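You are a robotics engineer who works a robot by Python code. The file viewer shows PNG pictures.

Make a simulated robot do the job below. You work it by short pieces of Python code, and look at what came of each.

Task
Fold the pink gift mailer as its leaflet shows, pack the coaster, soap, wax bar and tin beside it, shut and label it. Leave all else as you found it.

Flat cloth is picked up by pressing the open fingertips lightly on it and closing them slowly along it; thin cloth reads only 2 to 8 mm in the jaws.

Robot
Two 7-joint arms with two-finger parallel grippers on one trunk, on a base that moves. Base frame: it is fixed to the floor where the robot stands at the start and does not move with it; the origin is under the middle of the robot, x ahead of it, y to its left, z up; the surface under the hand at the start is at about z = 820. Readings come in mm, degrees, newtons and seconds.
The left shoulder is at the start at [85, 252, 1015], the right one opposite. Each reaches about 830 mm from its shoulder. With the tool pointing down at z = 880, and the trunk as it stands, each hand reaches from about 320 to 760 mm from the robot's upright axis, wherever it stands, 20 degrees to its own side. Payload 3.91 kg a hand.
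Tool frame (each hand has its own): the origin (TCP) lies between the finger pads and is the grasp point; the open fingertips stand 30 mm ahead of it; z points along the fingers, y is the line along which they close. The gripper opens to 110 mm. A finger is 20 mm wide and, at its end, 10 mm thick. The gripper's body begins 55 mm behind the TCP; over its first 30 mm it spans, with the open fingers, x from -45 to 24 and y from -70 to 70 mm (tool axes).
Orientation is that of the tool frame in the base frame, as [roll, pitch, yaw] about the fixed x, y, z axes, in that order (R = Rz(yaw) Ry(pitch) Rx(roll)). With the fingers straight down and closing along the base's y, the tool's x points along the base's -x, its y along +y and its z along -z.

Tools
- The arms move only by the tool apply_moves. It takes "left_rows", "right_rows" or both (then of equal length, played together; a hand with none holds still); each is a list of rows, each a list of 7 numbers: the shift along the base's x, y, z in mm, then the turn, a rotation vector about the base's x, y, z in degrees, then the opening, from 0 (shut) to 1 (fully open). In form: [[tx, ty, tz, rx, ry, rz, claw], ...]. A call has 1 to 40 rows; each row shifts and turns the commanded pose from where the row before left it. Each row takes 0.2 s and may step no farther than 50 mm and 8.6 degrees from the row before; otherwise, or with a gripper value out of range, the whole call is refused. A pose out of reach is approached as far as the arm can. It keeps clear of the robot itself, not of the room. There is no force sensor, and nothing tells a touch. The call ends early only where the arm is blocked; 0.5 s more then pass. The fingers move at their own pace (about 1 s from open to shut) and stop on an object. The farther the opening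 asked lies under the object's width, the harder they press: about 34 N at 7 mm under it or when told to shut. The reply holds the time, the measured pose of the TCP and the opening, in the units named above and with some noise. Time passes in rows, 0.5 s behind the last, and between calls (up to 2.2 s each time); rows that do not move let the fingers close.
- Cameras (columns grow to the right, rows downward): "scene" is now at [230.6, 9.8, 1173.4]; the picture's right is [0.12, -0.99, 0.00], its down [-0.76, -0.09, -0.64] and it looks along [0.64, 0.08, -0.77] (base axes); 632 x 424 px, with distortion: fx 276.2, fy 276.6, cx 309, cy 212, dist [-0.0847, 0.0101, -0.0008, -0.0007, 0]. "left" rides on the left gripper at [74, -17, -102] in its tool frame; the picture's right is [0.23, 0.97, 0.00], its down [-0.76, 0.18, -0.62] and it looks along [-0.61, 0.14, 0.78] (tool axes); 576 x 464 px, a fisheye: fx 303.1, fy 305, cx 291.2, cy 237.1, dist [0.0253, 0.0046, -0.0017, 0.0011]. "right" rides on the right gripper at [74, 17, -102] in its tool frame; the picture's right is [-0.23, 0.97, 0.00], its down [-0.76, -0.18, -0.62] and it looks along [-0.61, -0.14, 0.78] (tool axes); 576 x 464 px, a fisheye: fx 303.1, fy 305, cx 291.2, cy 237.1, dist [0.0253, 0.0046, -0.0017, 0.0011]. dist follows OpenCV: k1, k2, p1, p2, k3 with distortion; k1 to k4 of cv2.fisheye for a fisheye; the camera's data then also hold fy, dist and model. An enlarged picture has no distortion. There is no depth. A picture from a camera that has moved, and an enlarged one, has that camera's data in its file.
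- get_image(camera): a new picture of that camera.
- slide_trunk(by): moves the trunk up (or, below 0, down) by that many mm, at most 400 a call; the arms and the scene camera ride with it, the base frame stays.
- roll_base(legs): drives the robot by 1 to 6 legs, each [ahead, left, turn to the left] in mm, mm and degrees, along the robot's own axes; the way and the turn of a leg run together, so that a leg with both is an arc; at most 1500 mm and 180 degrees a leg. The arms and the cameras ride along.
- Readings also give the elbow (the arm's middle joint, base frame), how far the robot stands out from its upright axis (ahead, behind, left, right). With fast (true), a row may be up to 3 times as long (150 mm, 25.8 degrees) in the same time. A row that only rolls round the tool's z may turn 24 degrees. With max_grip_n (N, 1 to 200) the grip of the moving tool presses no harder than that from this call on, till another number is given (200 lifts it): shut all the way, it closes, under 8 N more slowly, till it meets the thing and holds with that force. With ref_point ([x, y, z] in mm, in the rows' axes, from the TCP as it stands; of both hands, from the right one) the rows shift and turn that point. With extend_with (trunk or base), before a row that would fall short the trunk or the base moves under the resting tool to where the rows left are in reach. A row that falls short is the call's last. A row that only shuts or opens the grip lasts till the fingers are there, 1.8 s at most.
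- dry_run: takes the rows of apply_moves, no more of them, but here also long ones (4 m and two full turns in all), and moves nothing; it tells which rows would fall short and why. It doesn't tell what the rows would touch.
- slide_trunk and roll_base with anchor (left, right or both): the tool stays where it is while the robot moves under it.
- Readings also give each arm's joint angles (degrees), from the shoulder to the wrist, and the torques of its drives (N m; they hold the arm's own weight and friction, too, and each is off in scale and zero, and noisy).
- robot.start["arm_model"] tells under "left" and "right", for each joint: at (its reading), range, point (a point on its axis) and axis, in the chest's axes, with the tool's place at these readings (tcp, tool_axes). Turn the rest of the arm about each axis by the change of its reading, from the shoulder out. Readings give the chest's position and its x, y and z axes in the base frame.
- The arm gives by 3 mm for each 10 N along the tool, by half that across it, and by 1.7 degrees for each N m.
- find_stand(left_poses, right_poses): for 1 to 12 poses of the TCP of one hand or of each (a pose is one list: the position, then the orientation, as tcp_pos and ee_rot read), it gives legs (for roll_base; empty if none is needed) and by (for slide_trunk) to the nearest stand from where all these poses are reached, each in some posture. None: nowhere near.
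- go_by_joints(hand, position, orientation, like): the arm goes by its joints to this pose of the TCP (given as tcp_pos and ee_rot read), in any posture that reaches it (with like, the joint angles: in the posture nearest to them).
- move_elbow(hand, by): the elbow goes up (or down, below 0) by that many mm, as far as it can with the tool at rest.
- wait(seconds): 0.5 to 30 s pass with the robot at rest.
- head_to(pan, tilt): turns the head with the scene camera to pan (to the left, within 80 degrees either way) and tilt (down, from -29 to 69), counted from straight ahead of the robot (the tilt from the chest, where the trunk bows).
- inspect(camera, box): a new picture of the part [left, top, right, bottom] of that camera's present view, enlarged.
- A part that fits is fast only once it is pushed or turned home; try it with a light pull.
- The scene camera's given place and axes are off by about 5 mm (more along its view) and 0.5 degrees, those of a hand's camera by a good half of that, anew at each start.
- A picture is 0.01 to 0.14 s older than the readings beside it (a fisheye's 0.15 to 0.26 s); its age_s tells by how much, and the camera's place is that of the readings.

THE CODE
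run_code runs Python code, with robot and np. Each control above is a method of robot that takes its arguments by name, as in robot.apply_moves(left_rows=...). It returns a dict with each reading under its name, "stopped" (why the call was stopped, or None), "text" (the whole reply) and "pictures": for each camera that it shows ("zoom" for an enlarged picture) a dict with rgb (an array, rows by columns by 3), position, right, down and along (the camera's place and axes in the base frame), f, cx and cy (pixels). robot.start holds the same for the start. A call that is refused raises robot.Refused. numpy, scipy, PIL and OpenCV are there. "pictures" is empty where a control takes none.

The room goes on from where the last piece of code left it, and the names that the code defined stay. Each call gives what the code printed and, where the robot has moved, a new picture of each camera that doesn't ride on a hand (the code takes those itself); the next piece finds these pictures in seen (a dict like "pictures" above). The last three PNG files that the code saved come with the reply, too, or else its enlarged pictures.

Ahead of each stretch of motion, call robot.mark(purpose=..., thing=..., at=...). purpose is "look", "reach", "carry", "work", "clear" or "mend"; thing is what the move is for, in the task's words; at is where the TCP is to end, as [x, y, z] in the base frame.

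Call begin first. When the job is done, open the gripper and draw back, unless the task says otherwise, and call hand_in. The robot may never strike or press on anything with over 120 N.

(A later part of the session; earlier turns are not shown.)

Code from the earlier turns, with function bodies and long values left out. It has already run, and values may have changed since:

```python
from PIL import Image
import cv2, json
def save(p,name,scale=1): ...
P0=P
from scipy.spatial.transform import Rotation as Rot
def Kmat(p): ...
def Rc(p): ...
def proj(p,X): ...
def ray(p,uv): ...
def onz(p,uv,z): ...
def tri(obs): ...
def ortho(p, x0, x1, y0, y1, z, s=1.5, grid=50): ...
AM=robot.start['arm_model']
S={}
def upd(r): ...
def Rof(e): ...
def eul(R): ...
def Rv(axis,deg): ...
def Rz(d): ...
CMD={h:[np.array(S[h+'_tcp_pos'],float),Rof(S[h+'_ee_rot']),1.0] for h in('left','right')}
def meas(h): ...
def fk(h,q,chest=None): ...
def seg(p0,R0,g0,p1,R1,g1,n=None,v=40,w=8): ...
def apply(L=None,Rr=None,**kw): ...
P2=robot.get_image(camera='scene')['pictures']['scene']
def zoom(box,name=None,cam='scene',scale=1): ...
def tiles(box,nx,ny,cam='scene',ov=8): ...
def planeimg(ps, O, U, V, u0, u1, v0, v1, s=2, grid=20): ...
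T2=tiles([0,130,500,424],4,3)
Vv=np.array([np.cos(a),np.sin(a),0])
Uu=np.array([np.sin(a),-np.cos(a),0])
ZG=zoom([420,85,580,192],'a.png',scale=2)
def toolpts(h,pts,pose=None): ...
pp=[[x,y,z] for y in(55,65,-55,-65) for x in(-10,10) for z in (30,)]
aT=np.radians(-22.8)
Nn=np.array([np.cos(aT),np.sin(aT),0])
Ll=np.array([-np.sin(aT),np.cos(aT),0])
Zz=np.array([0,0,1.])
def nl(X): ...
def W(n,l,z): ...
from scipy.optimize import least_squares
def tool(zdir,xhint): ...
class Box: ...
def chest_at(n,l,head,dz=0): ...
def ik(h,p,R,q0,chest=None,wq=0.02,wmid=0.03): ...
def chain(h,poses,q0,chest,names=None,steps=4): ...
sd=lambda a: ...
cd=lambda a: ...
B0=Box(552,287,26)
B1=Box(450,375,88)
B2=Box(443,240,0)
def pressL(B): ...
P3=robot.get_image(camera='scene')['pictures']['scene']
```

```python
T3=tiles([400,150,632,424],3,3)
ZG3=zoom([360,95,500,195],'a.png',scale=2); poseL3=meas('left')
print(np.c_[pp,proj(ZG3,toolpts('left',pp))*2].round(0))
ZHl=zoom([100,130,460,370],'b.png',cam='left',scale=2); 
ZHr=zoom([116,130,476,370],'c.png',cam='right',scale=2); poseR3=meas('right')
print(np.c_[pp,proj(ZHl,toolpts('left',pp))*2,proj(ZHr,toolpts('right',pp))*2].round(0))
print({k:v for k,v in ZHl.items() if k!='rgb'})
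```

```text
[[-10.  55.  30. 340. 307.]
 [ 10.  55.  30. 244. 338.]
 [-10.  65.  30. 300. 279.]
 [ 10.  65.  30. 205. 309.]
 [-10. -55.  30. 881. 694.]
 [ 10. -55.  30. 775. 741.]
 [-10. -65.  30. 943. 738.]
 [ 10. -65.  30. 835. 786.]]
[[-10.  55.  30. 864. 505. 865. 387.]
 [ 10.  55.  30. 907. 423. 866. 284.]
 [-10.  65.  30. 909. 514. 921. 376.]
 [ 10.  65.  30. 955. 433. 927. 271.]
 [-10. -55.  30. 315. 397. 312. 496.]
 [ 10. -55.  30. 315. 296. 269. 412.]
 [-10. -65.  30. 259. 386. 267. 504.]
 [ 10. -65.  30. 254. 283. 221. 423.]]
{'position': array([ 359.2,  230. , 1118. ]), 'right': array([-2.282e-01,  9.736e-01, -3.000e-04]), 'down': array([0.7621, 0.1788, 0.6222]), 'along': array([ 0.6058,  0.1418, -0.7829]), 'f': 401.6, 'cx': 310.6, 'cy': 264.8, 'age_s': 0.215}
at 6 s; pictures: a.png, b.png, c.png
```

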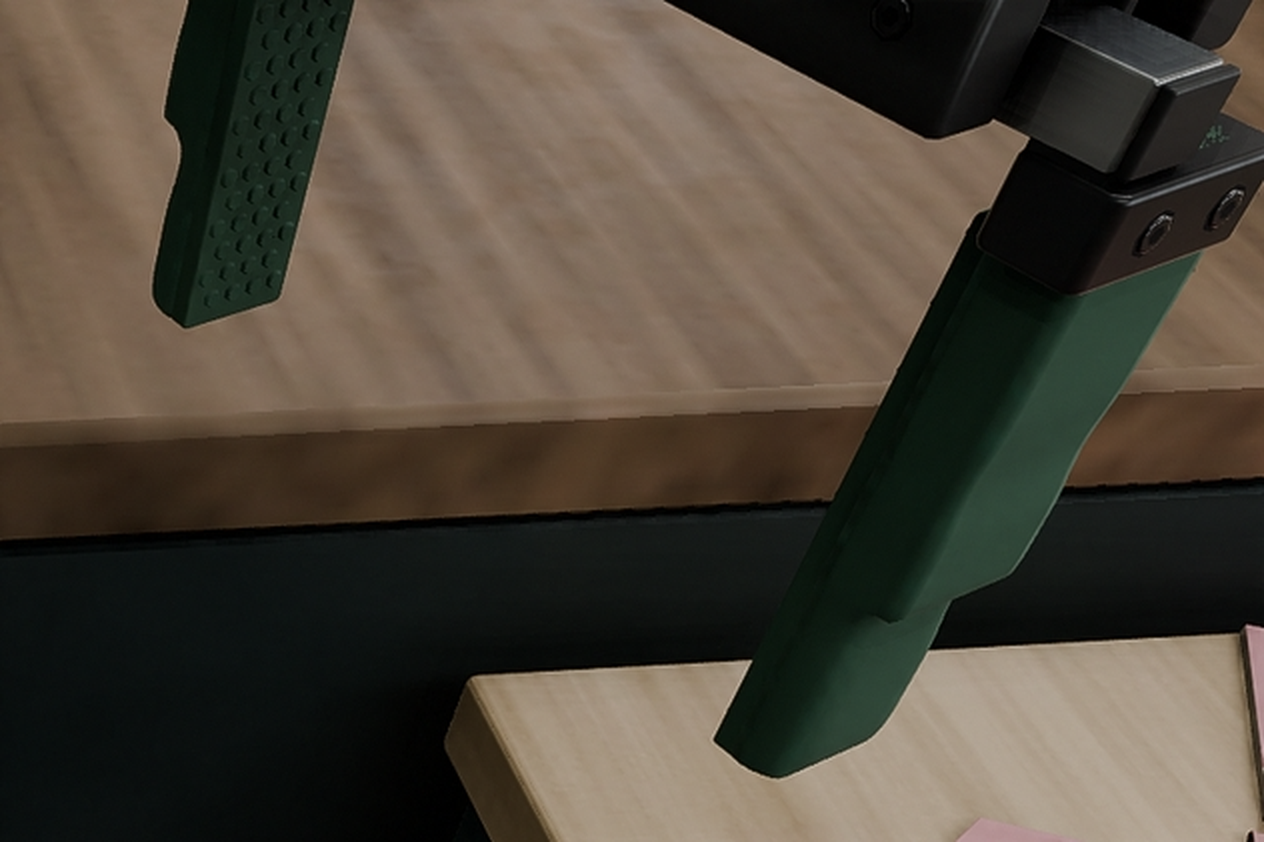

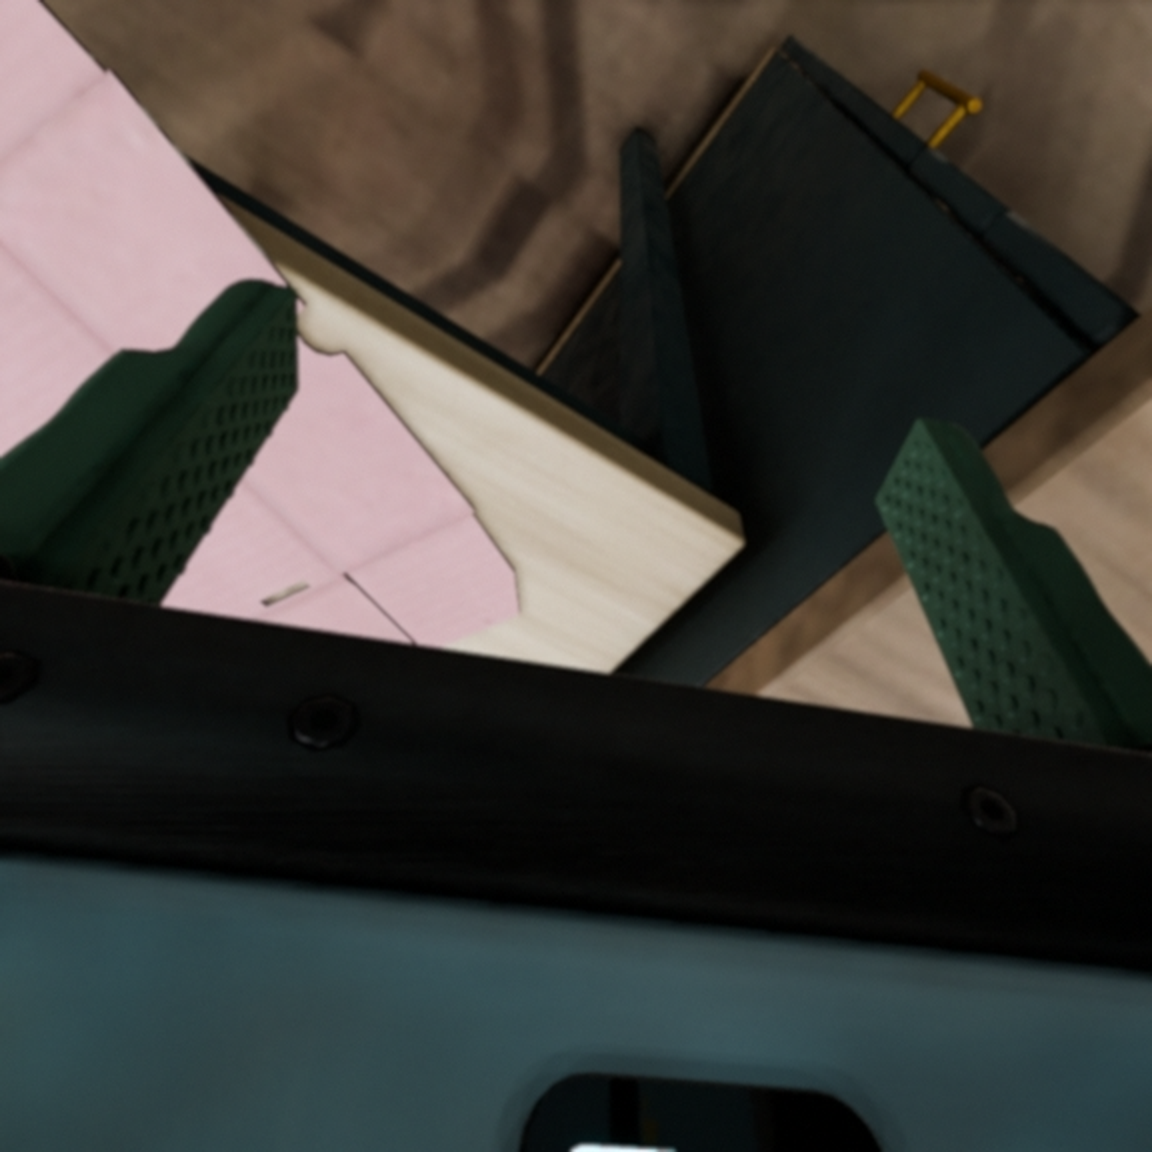

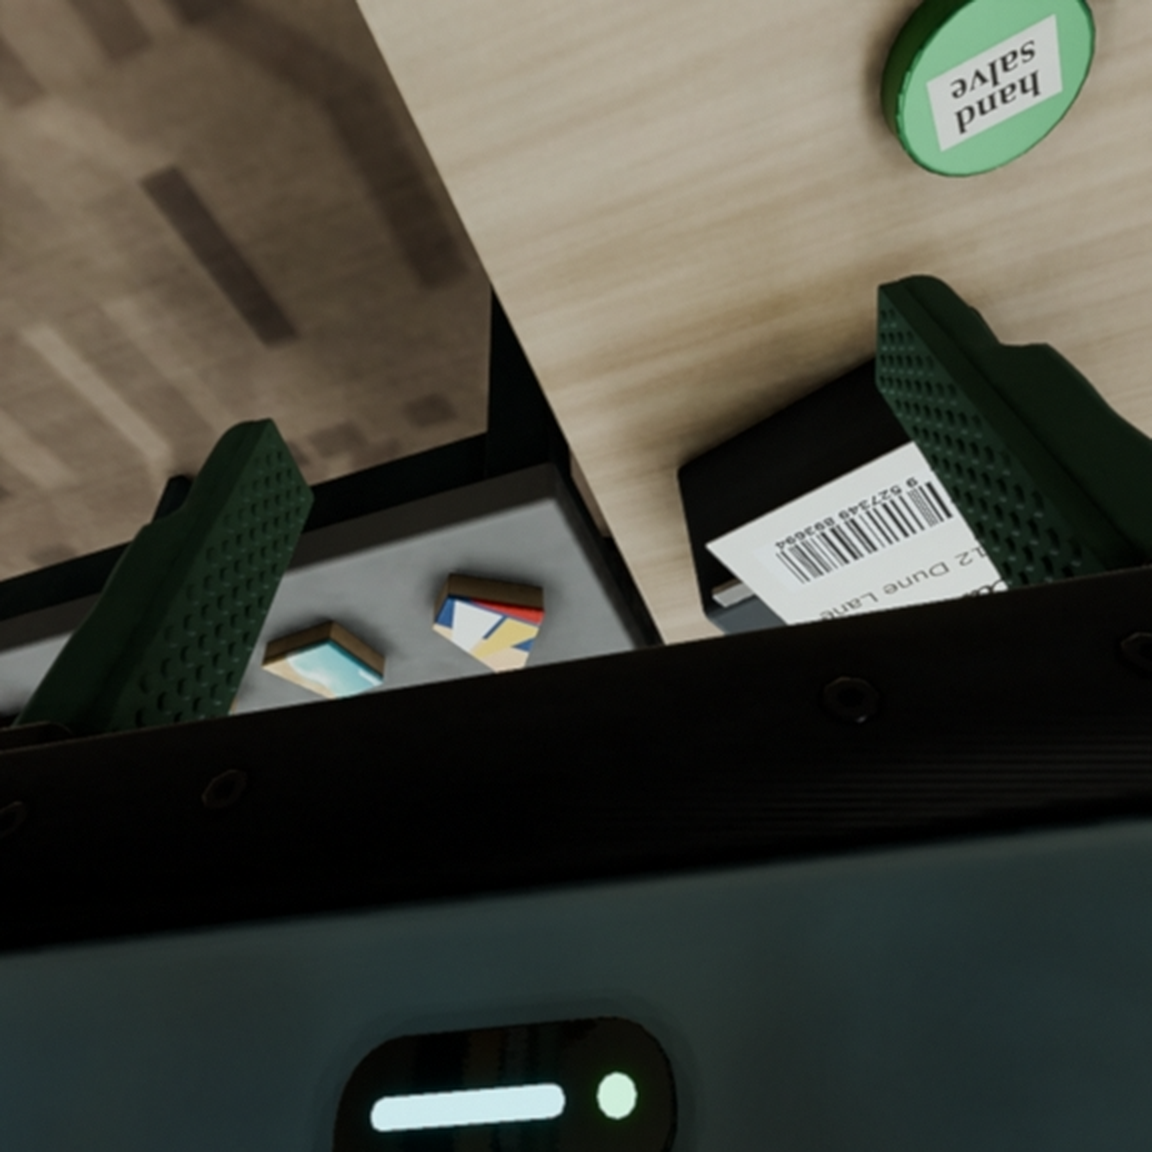

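```python
def sync(h=None):
    for hh in(['left','right'] if h is None else [h]):
        p,R=meas(hh); CMD[hh][0]=p; CMD[hh][1]=R
def leg_to(n,l,head):
    x,y,hd=S['robot x, y, heading']; t=W(n,l,0)-np.array([x,y,0]); th=head-hd
    d=Rz(-hd-th/2)@t; k=np.sinc(np.radians(th)/2/np.pi)
    return [float(d[0]/k),float(d[1]/k),float(th)]
lg=leg_to(-140,215,-22.8); print(lg)
robot.mark(purpose="reach", thing="pink gift mailer", at=[480,310,1015])
r=upd(robot.roll_base(legs=[lg])); print(r['stopped'],S['robot x, y, heading'])
r=upd(robot.slide_trunk(by=130,anchor='both')); print(r['text'])
r=upd(robot.head_to(pan=0,tilt=52))
sync()
print(nl([*S['robot x, y, heading'][:2],0]), nl(meas('left')[0]), nl(meas('right')[0]))
P4={c:robot.get_image(camera=c)['pictures'][c] for c in('scene','left','right')}
save(P4['scene'],'scene.png',2); print({k:v for k,v in P4['scene'].items() if k!='rgb'})
```

```text
[-95.53888465203424, 237.36338600175654, -22.900000000000002]
None [-50.1, 250.2, -22.9]
time: 11.5
left_tcp_pos: [448.4, 311.1, 1014.5]
left_ee_rot: [-180.0, -0.1, 157.0]
left_gripper_width: 110.2
left_joint angles: [115.2, 54.8, -76.9, 119.2, 95.5, -100.9, 64.9]
left_joint torques: [13.58, -0.12, 7.8, 0.13, -0.17, 0.22, -0.01]
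left_elbow: [407.9, 611.9, 1142.0]
right_tcp_pos: [43.8, -329.1, 962.8]
right_ee_rot: [-179.7, 10.0, 127.4]
right_gripper_width: 109.9
right_joint angles: [108.7, 108.1, -82.1, 131.4, 84.0, -83.2, 53.8]
right_joint torques: [4.08, 3.2, 7.6, 0.26, -0.16, -0.06, -0.26]
right_elbow: [-281.3, -277.9, 1154.4]
trunk travel left (down, up): [-407.0, 108.0]
robot x, y, heading: [-50.1, 250.4, -23.0]
stands out: [483.0, 289.0, 577.0, 643.0]
chest position: [-5.0, 235.3, 1151.0]
chest axes: [[0.825, -0.3494, -0.4441], [0.3899, 0.9208, 0.0], [0.4089, -0.1732, 0.896]]
head pan, tilt: [62.0, 47.9]
[[-143.3  211.5    0. ]] [[ 292.8  460.6 1015. ]] [[ 168.5 -286.   963.7]]
{'position': array([ 128. ,  178.7, 1305.3]), 'right': array([-0.391 , -0.9204,  0.    ]), 'down': array([-0.7249,  0.3079, -0.6161]), 'along': array([ 0.5671, -0.2409, -0.7876]), 'f': 276.2, 'cx': 309.0, 'cy': 212.0, 'fy': 276.6, 'dist': array([-0.0847,  0.0101, -0.0008, -0.0007,  0.    ]), 'model': 'radial', 'age_s': 0.122}
at 13 s; pictures: scene, scene.png
```

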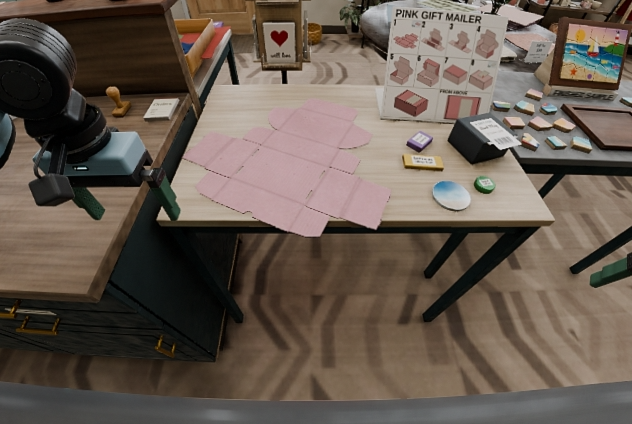

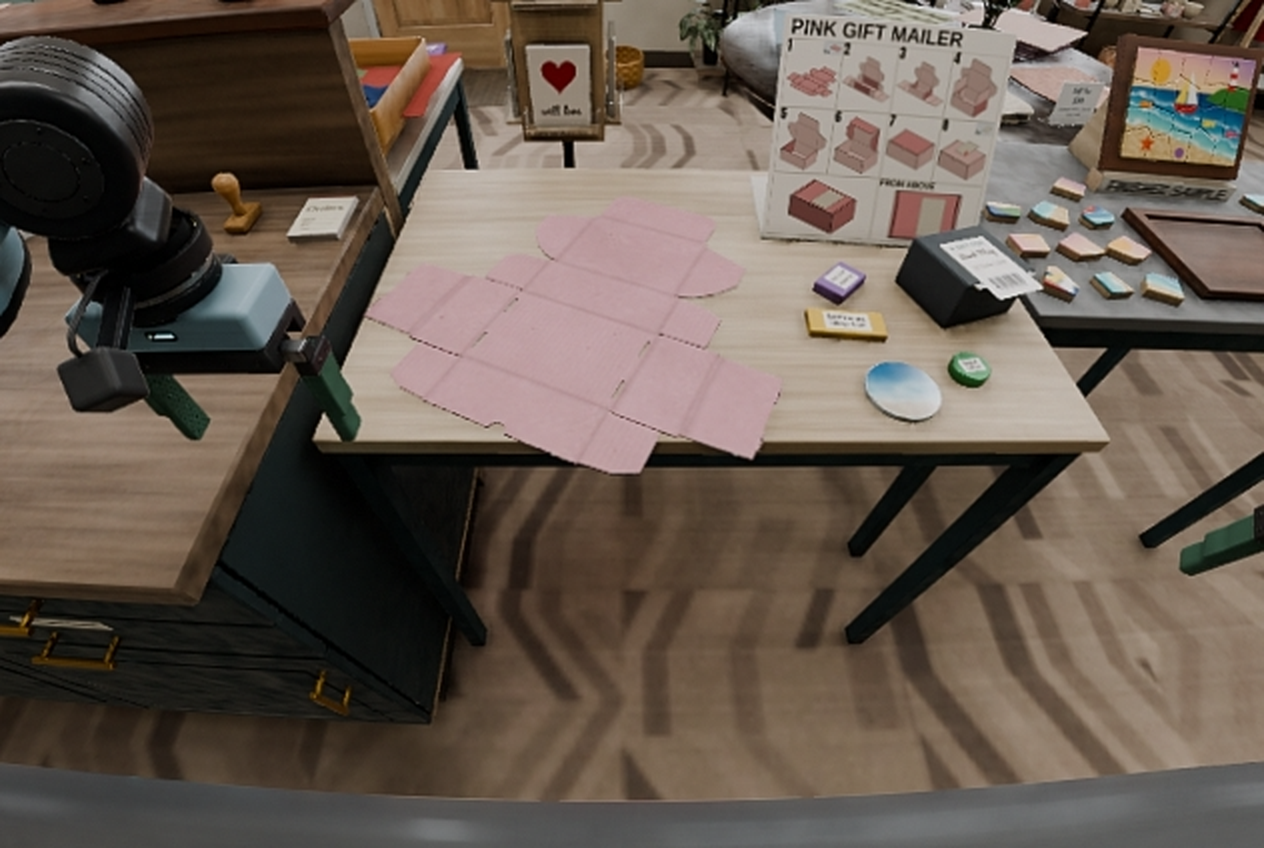

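```python
T4=tiles([150,90,400,245],3,3); T4r=tiles([390,100,560,235],2,2)
ZG4=zoom([20,150,200,235],'c.png',scale=2); poseL4=meas('left'); print(np.c_[pp,proj(ZG4,toolpts('left',pp))*2].round(0))
ZL4=zoom([420,80,500,130])
O0=np.array([622,48,822.]); ext=(-300,300,-180,380)
ref=planeimg(T4,O0,Uu,Vv,*ext,2,grid=0)
Image.fromarray(planeimg(T4,O0,Uu,Vv,*ext,2,grid=40)).save('a.png')
Image.fromarray(planeimg(P4['left'],O0,Uu,Vv,*ext,2,grid=40)).save('b.png')
```

```text
[[ -10.   55.   30.  695.  541.]
 [  10.   55.   30.  657.  607.]
 [ -10.   65.   30.  655.  541.]
 [  10.   65.   30.  615.  607.]
 [ -10.  -55.   30. 1145.  541.]
 [  10.  -55.   30. 1121.  607.]
 [ -10.  -65.   30. 1186.  541.]
 [  10.  -65.   30. 1163.  607.]]
at 13 s; pictures: c.png, a.png, b.png
```

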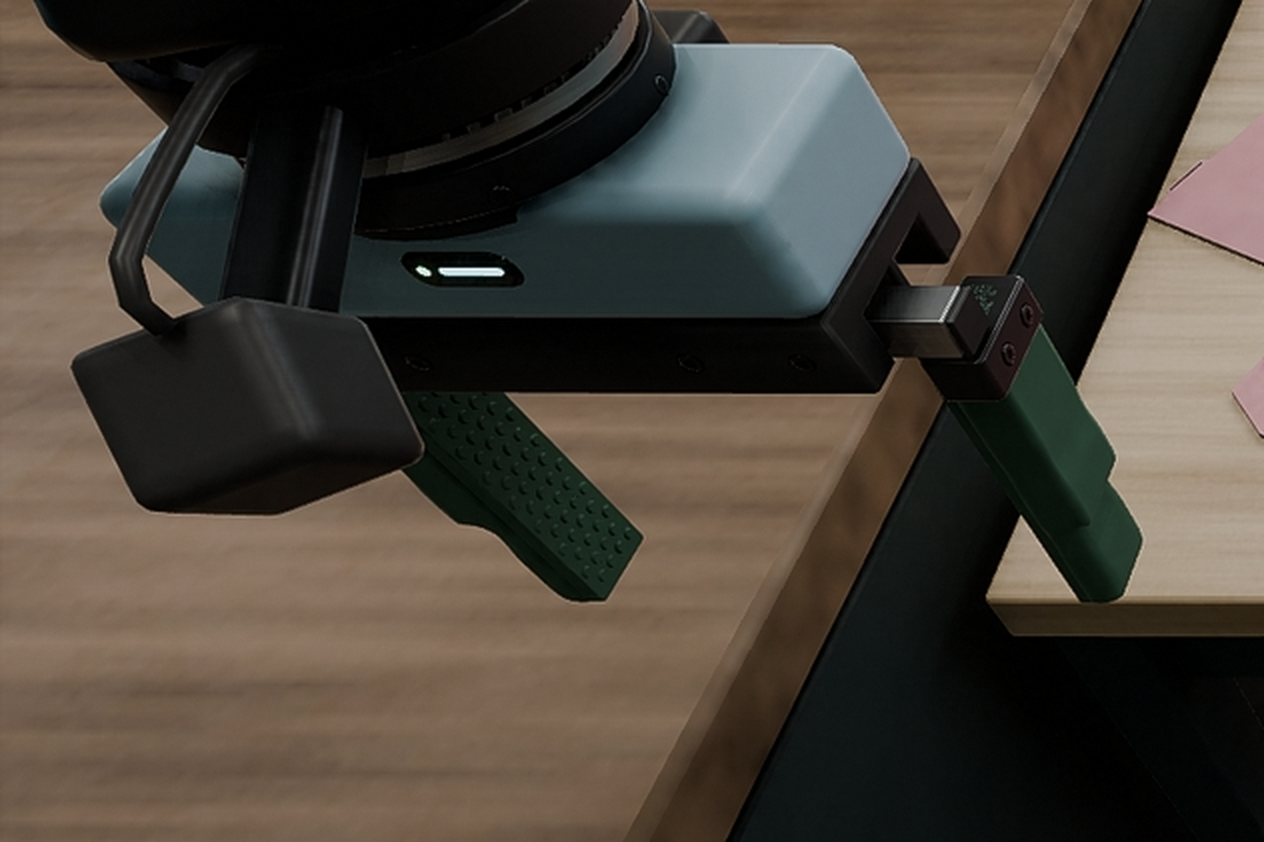

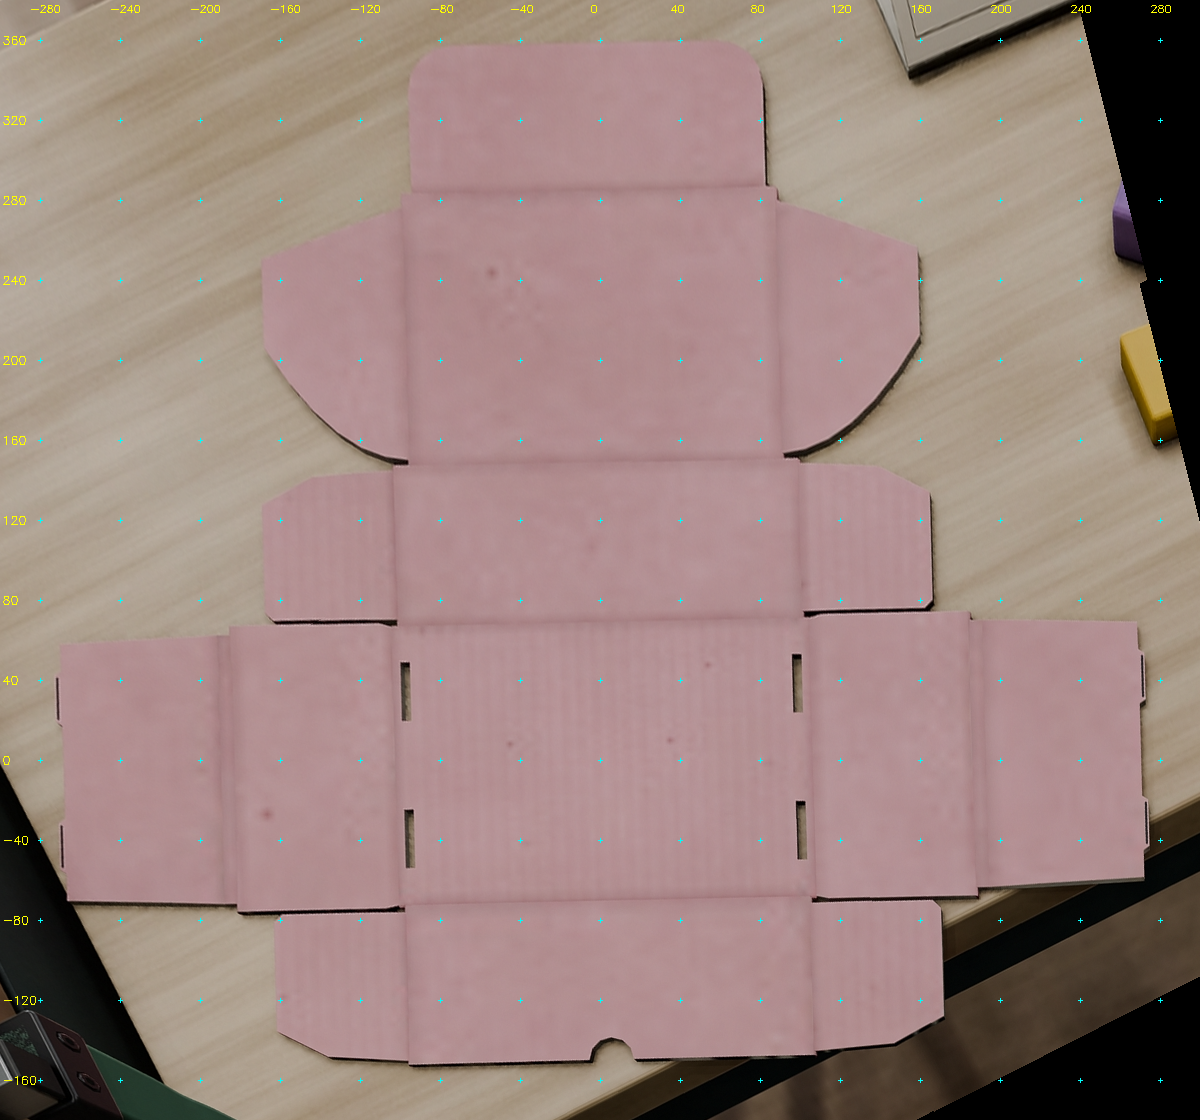

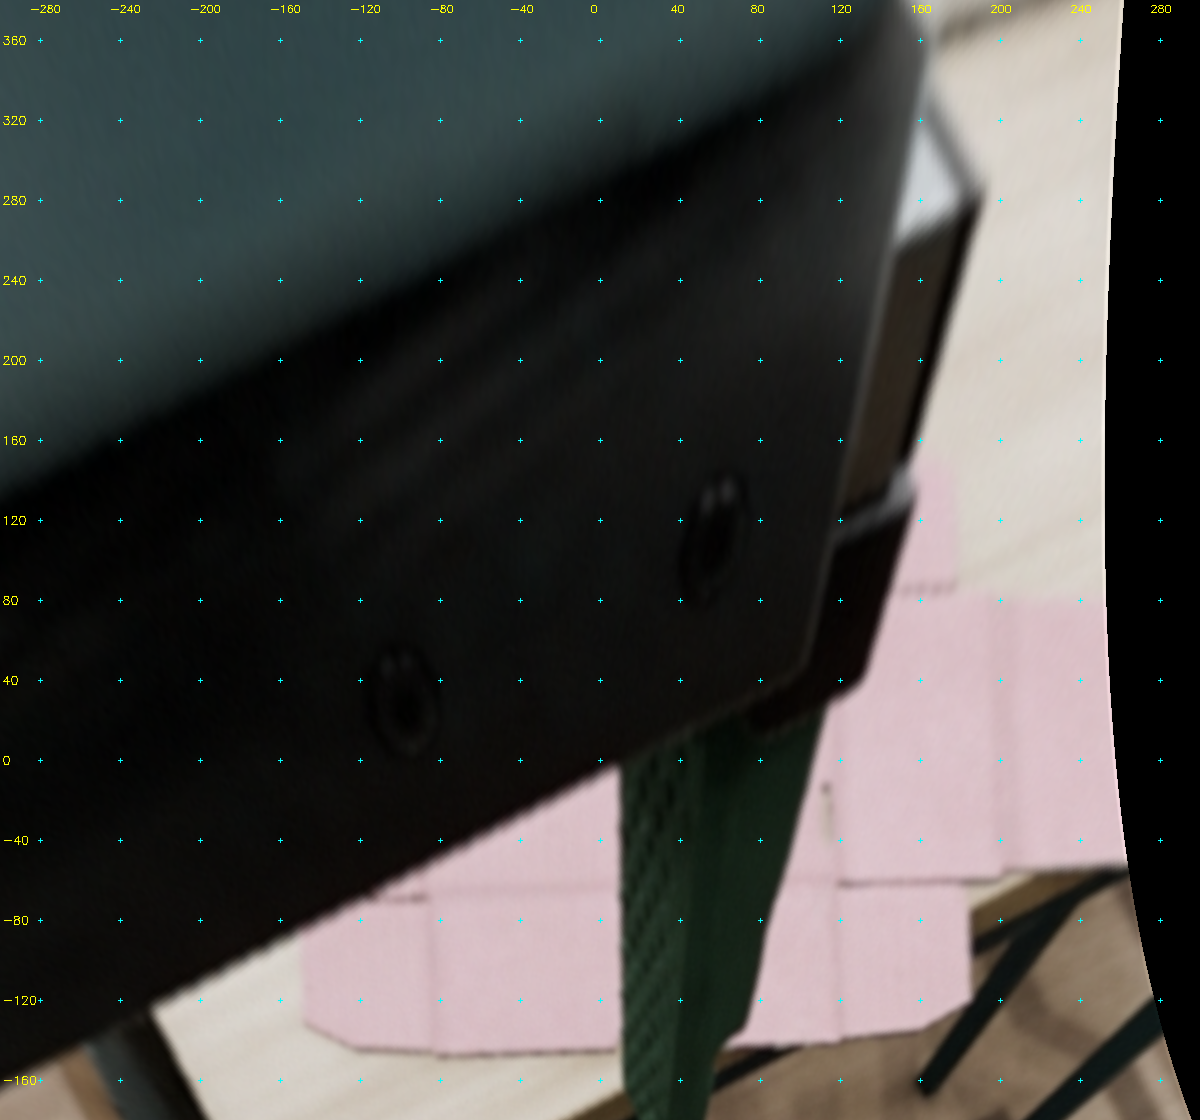

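```python
feats=np.array([(405,663),(406,720),(409,811),(410,867),(797,655),(798,712),(801,802),(802,858),(406,461),(786,456),(401,908),(815,898),(396,622),(806,612),(613,1043),(238,912),(978,897),(1144,878),(1137,622),(68,901),(60,645),(932,606),(929,493),(943,1017),(278,1032),(409,1063),(816,1054),(918,248),(920,338),(263,258),(775,187),(939,902),(266,618),(968,613),(230,628)],float)
def pink(im):
    f=im.astype(np.float32)+3; return cv2.GaussianBlur(((f[...,0]+f[...,2])/2-f[...,1])/(f.sum(2)/3+30),(0,0),1.5)
def px2w(xy): return O0+(ext[0]+xy[0]/2)*Uu+(ext[3]-xy[1]/2)*Vv
rp=pink(ref)
views={'T4':(T4,'scene'),'T2':(T2,'scene'),'T3':(T3,'scene'),'P0s':([P0['scene']],'scene'),'P0l':([P0['left']],'left'),'P0r':([P0['right']],'right'),'P4l':([P4['left']],'left')}
OBS=[]
for vn,(ps,cam) in views.items():
    im=planeimg(ps,O0,Uu,Vv,*ext,2,grid=0); pk=pink(im); cand=[]
    for i,(x,y) in enumerate(feats.astype(int)):
        h=24; s=44
        if x-h-s<0 or x+h+s>=im.shape[1] or y+h+s>=im.shape[0]: s=min(x-h,im.shape[1]-1-x-h,im.shape[0]-1-y-h)
        t=rp[y-h:y+h+1,x-h:x+h+1]; a=pk[y-h-s:y+h+s+1,x-h-s:x+h+s+1]
        m=cv2.matchTemplate(a,t,cv2.TM_CCOEFF_NORMED); _,mx,_,(j,k)=cv2.minMaxLoc(m)
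        if mx>0.8 and 0<j<2*s and 0<k<2*s:
            dj=(m[k,j-1]-m[k,j+1])/(2*(m[k,j-1]-2*m[k,j]+m[k,j+1])); dk=(m[k-1,j]-m[k+1,j])/(2*(m[k-1,j]-2*m[k,j]+m[k+1,j]))
            cand.append((i,j-s+dj,k-s+dk,mx))
    cand=np.array(cand); med=np.median(cand[:,1:3],0); good=cand[np.linalg.norm(cand[:,1:3]-med,axis=1)<11]
    print(vn,len(cand),len(good),(med/2).round(1))
    for i,dx,dy,mx in good:
        X=px2w(feats[int(i)]+[dx,dy]); p=ps[0]; d=Rc(p)@(X-p['position']); OBS.append((vn,cam,p,int(i),d/np.linalg.norm(d)))
FOBS=[]
def addf(cam,p,pose,tp,uv2):
    X=pose[0]+pose[1]@np.array(tp,float); d=Rc(p)@ray(p,np.array(uv2)/2-0.25)[0]; FOBS.append((cam,p,X,d))
for tp,uv in[((-10,-55,30),(501,655)),((10,-55,30),(556,708))]: addf('scene',ZG,poseR3,tp,uv)
for tp,uv in[((-10,55,30),(279,299)),((10,55,30),(186,327)),((10,-55,30),(715,740))]: addf('scene',ZG3,poseL3,tp,uv)
for tp,uv in[((-10,55,30),(644,538)),((10,55,30),(605,600))]: addf('scene',ZG4,poseL4,tp,uv)
for tp,uv in[((-10,55,30),(876,501)),((10,55,30),(920,419)),((-10,-55,30),(298,386)),((10,-55,30),(296,290))]: addf('left',ZHl,poseL3,tp,uv)
for tp,uv in[((-10,55,30),(876,383)),((10,55,30),(879,286)),((-10,-55,30),(313,495)),((10,-55,30),(271,419))]: addf('right',ZHr,poseR3,tp,uv)
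CI={'scene':0,'left':1,'right':2}
def camdir(e,p,X):
    c=Rc(p)@(X-p['position'])-e[:3]; c=Rot.from_rotvec(np.radians(e[3:])).as_matrix().T@c; return c
def res(x):
    E=x[:18].reshape(3,6); z=x[18]; XY=x[19:].reshape(-1,2); out=[]
    for vn,cam,p,i,d in OBS:
        c=camdir(E[CI[cam]],p,np.r_[XY[i],z]); out+=list((c-d*np.linalg.norm(c))/(0.5 if vn[0]=='T' else 1.0))
    for cam,p,X,d in FOBS:
        c=camdir(E[CI[cam]],p,X); out+=list((c-d*np.linalg.norm(c))/0.6)
    out+=list((E/np.array([[5,5,8,.6,.6,.6],[3,3,5,.4,.4,.4],[3,3,5,.4,.4,.4]])).ravel())
    return np.array(out)
x0=np.r_[np.zeros(18),822,np.array([px2w(f)[:2] for f in feats]).ravel()]
o=least_squares(res,x0,loss='soft_l1'); EC=o.x[:18].reshape(3,6); print(EC.round(2),o.x[18]); rr=res(o.x)
print('rms',np.sqrt((rr**2).mean())); print((rr[3*len(OBS):-18].reshape(-1,3)*0.6).round(1))
cov=np.linalg.inv(o.jac.T@o.jac); print(np.sqrt(np.diag(cov))[:19].round(2))
```

```text
T4 35 35 [0. 0.]
T2 33 31 [-2.6 -1. ]
T3 26 23 [13.6  5.6]
P0s 24 20 [1.6 5.5]
P0l 18 13 [11.1 -7.5]
P0r 17 13 [10.7  0.9]
P4l 14 10 [11.8 -6.8]
[[ 8.37  0.02  2.95 -0.17  0.09 -0.17]
 [ 0.9   0.52  5.51  0.14 -0.1   0.45]
 [-0.6  -1.04  1.37 -0.45  0.01  0.29]] 822.3444550717597
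rms 0.7444408704922094
[[-2.1 -1.2  1.2]
 [-2.7 -0.5  1.8]
 [ 2.2 -0.1 -0.7]
 [ 1.4  0.3 -0.3]
 [ 0.4 -0.6 -0.3]
 [ 0.7 -1.2  0.5]
 [ 0.5 -0.1  0.4]
 [-1.2  0.2  0.4]
 [-1.  -0.5  0.3]
 [ 0.1  1.4  0.3]
 [ 0.1 -0.2 -0. ]
 [-0.8  0.   0.3]
 [-1.1 -1.   0.1]
 [ 0.   0.2  0. ]
 [-0.3 -1.2 -0.3]]
[0.33 0.35 0.29 0.03 0.04 0.03 0.56 0.63 0.92 0.13 0.13 0.09 0.86 0.84
 0.9  0.21 0.19 0.16 0.59]
at 13 s; pictures: none, as the robot has not moved
```

```python
def fix(p,cam):
    if p.get('fixed'): return p
    e=EC[CI[cam]]; R=Rc(p); q=dict(p); q['raw']=p; q['cam']=cam
    q['position']=np.asarray(p['position'])+R.T@e[:3]; R2=Rot.from_rotvec(np.radians(e[3:])).as_matrix().T@R
    q['right'],q['down'],q['along']=R2; q['fixed']=True
    return q
def get(cam='scene',name=None,scale=2):
    p=fix(robot.get_image(camera=cam)['pictures'][cam],cam)
    if name: save(p,name,scale)
    return p
def zoom(box,name=None,cam='scene',scale=2):
    z=fix(robot.inspect(camera=cam,box=[int(b) for b in box])['pictures']['zoom'],cam)
    if name: save(z,name,scale)
    return z
T4=[fix(p,'scene') for p in T4]; T4r=[fix(p,'scene') for p in T4r]; T2=[fix(p,'scene') for p in T2]
XY=o.x[19:].reshape(-1,2); c=XY[:8].mean(0); du=XY[4:8].mean(0)-XY[:4].mean(0)
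az=np.degrees(np.arctan2(du[1],du[0]))+90; print(c,az,nl([*c,0]),np.linalg.norm(du))
B0=Box(*nl([*c,0])[0][:2],-22.8-az); print(B0)
print(np.c_[feats,B0.inv(np.c_[XY,np.full(len(XY),822)])[:,:2]].round(1))
Image.fromarray(planeimg(T4,B0.O,B0.U,B0.V,-30,290,-160,160,4,grid=10)).save('a.png')
Image.fromarray(planeimg(T4,B0.O,B0.U,B0.V,-30,290,120,380,4,grid=10)).save('b.png')
Image.fromarray(planeimg(T4+T4r,[0,0,820],-Ll,Nn,-620,420,350,1050,1.2,grid=50)).save('c.png')
```

```text
[612.58050258  39.90805944] -48.39596389484106 [[549.3 274.2   0. ]] 193.62556397121656
Box(549.3,274.2,25.60,822.0)
[[ 4.050e+02  6.630e+02 -9.660e+01  5.040e+01]
 [ 4.060e+02  7.200e+02 -9.690e+01  2.250e+01]
 [ 4.090e+02  8.110e+02 -9.660e+01 -2.280e+01]
 [ 4.100e+02  8.670e+02 -9.690e+01 -5.020e+01]
 [ 7.970e+02  6.550e+02  9.710e+01  5.030e+01]
 [ 7.980e+02  7.120e+02  9.680e+01  2.230e+01]
 [ 8.010e+02  8.020e+02  9.690e+01 -2.260e+01]
 [ 8.020e+02  8.580e+02  9.660e+01 -5.010e+01]
 [ 4.060e+02  4.610e+02 -9.340e+01  1.503e+02]
 [ 7.860e+02  4.560e+02  9.450e+01  1.489e+02]
 [ 4.010e+02  9.080e+02 -1.018e+02 -7.030e+01]
 [ 8.150e+02  8.980e+02  1.026e+02 -7.020e+01]
 [ 3.960e+02  6.220e+02 -1.007e+02  7.070e+01]
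 [ 8.060e+02  6.120e+02  1.023e+02  7.140e+01]
 [ 6.130e+02  1.043e+03  1.000e+00 -1.398e+02]
 [ 2.380e+02  9.120e+02 -1.822e+02 -7.050e+01]
 [ 9.780e+02  8.970e+02  1.831e+02 -7.120e+01]
 [ 1.144e+03  8.780e+02  2.655e+02 -6.410e+01]
 [ 1.137e+03  6.220e+02  2.660e+02  6.280e+01]
 [ 6.800e+01  9.010e+02 -2.663e+02 -6.320e+01]
 [ 6.000e+01  6.450e+02 -2.661e+02  6.300e+01]
 [ 9.320e+02  6.060e+02  1.646e+02  7.310e+01]
 [ 9.290e+02  4.930e+02  1.647e+02  1.289e+02]
 [ 9.430e+02  1.017e+03  1.645e+02 -1.309e+02]
 [ 2.780e+02  1.032e+03 -1.642e+02 -1.300e+02]
 [ 4.090e+02  1.063e+03 -9.990e+01 -1.470e+02]
 [ 8.160e+02  1.054e+03  1.012e+02 -1.477e+02]
 [ 9.180e+02  2.480e+02  1.623e+02  2.501e+02]
 [ 9.200e+02  3.380e+02  1.621e+02  2.058e+02]
 [ 2.630e+02  2.580e+02 -1.612e+02  2.520e+02]
 [ 7.750e+02  1.870e+02  9.280e+01  2.818e+02]
 [ 9.390e+02  9.020e+02  1.640e+02 -7.340e+01]
 [ 2.660e+02  6.180e+02 -1.642e+02  7.390e+01]
 [ 9.680e+02  6.130e+02  1.825e+02  6.930e+01]
 [ 2.300e+02  6.280e+02 -1.821e+02  6.940e+01]]
at 13 s; pictures: a.png, b.png, c.png
```

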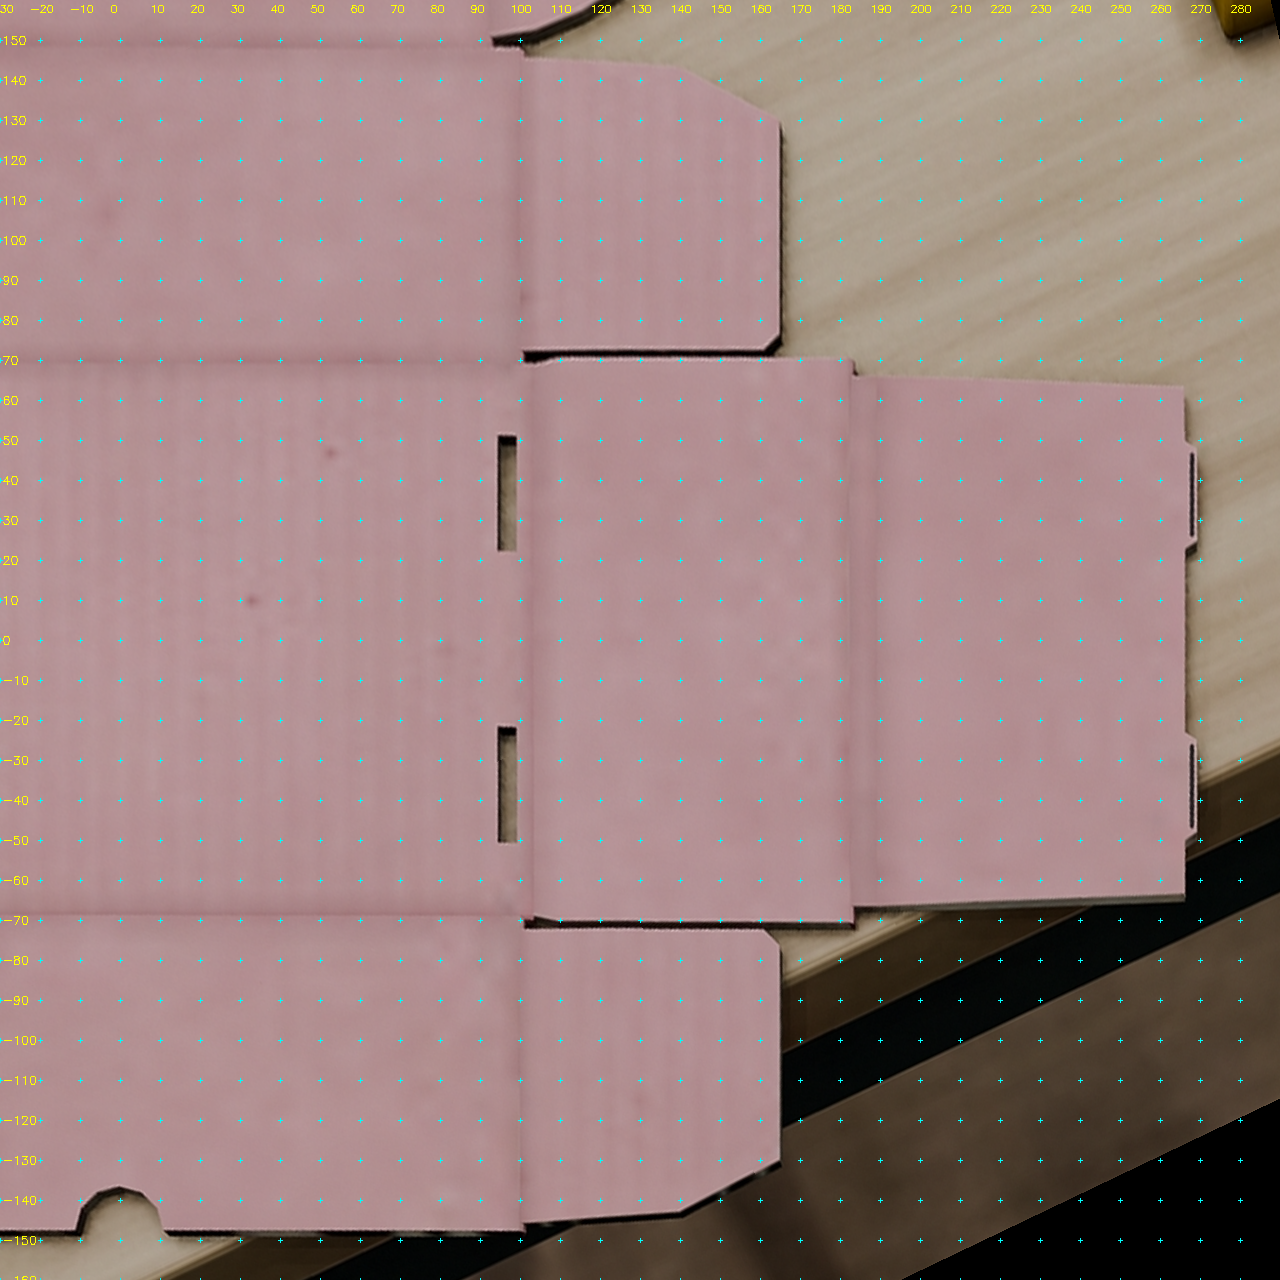

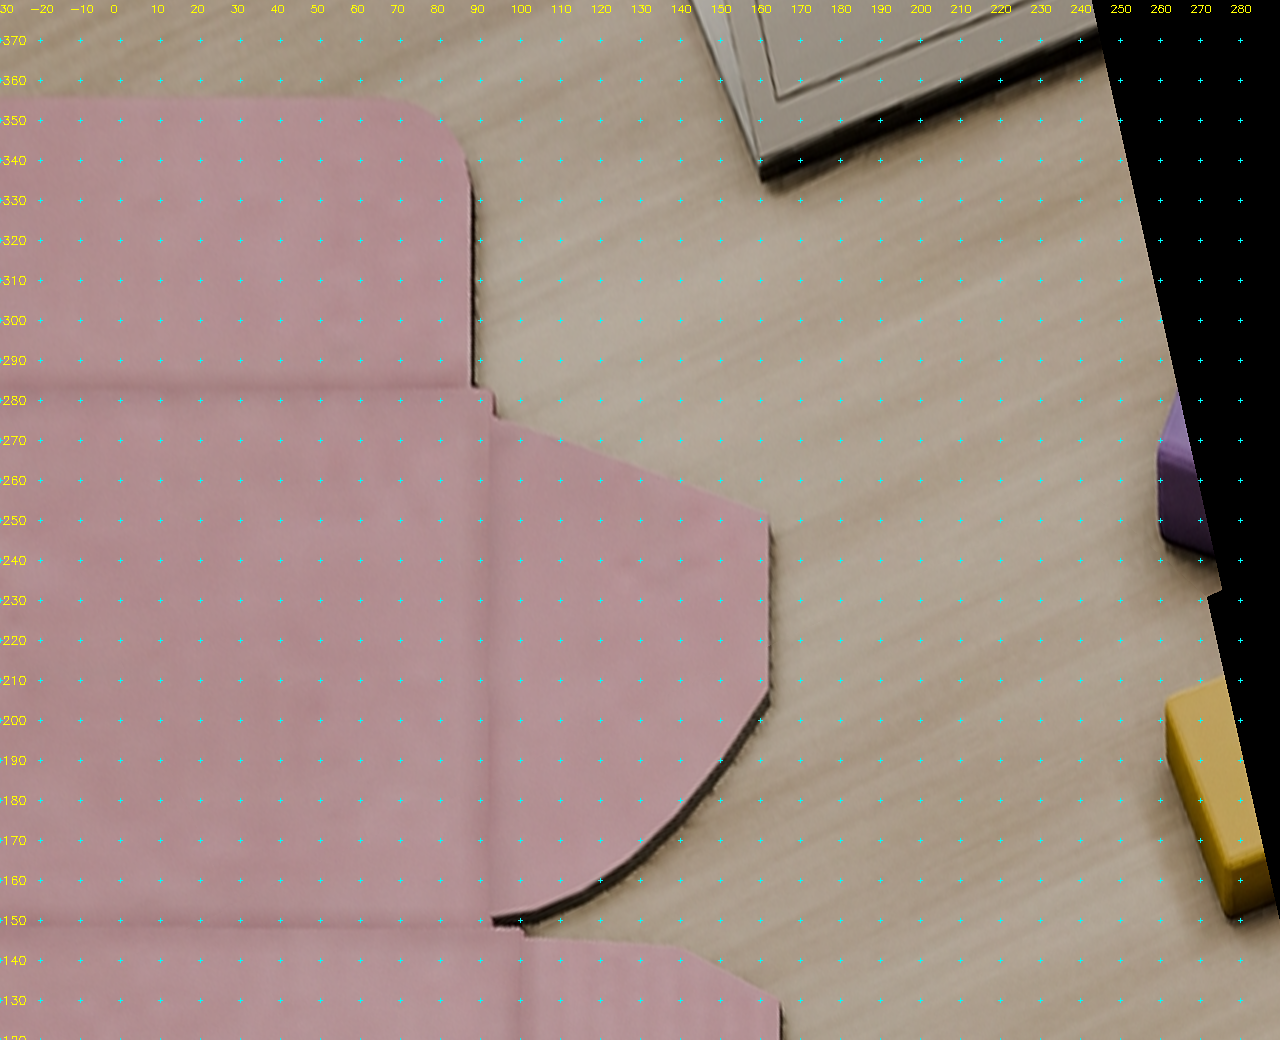

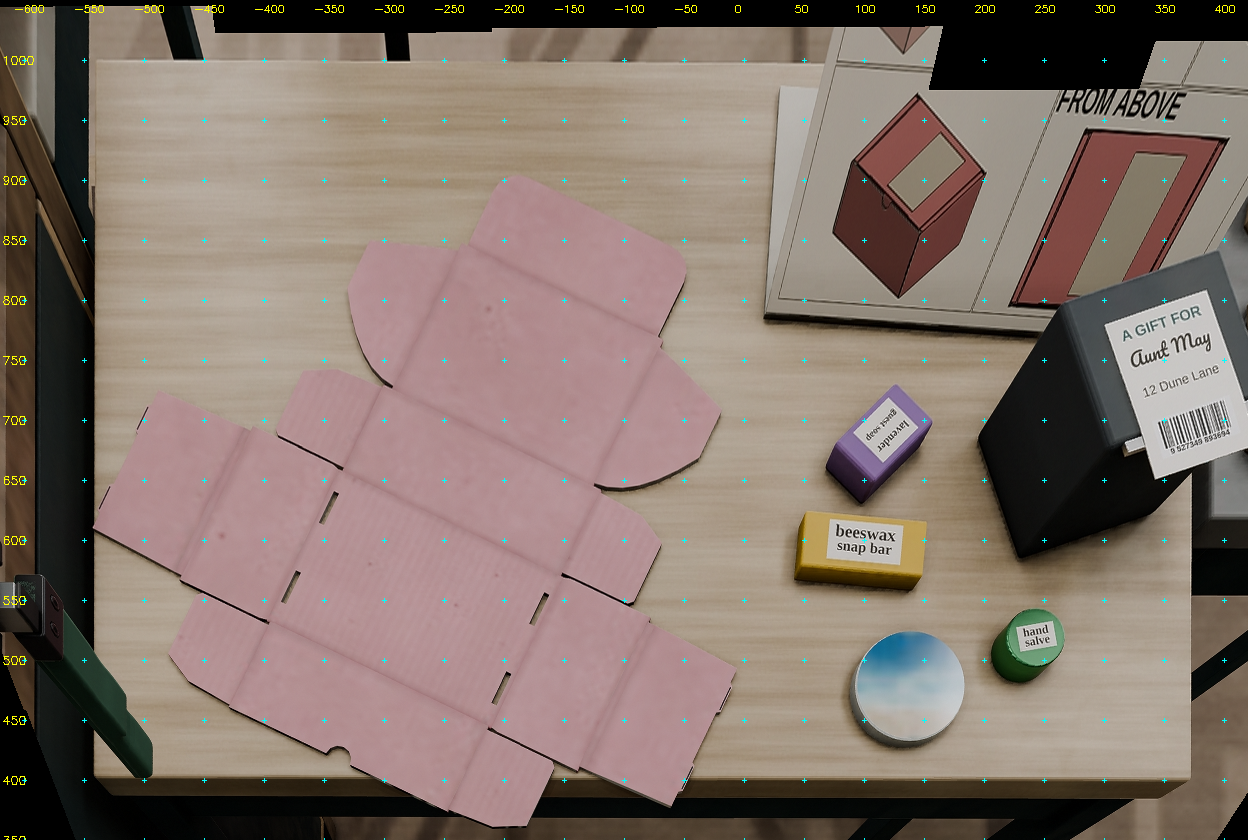

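```python
X,e=tri([(fix(P0['scene'],'scene'),np.array([53,433])/2),(fix(P4['scene'],'scene'),np.array([180,585])/2),(fix(P3,'scene'),np.array([630,288])/2),(fix(P0['left'],'left'),np.array([990,335])/2)]); print('cab corner',nl(X),e)
from matplotlib.path import Path as MPath
```

```text
cab corner [[209.4 570.9 879.8]] [array([-0.1, -0.5]), array([-1.9,  0.3]), array([1.6, 0.5]), array([ 0.2, -2.9])]
Traceback (most recent call last):
  File "code19", line 3, in <module>
    from matplotlib.path import Path as MPath
ModuleNotFoundError: No module named 'matplotlib'
at 13 s; pictures: none, as the robot has not moved
```

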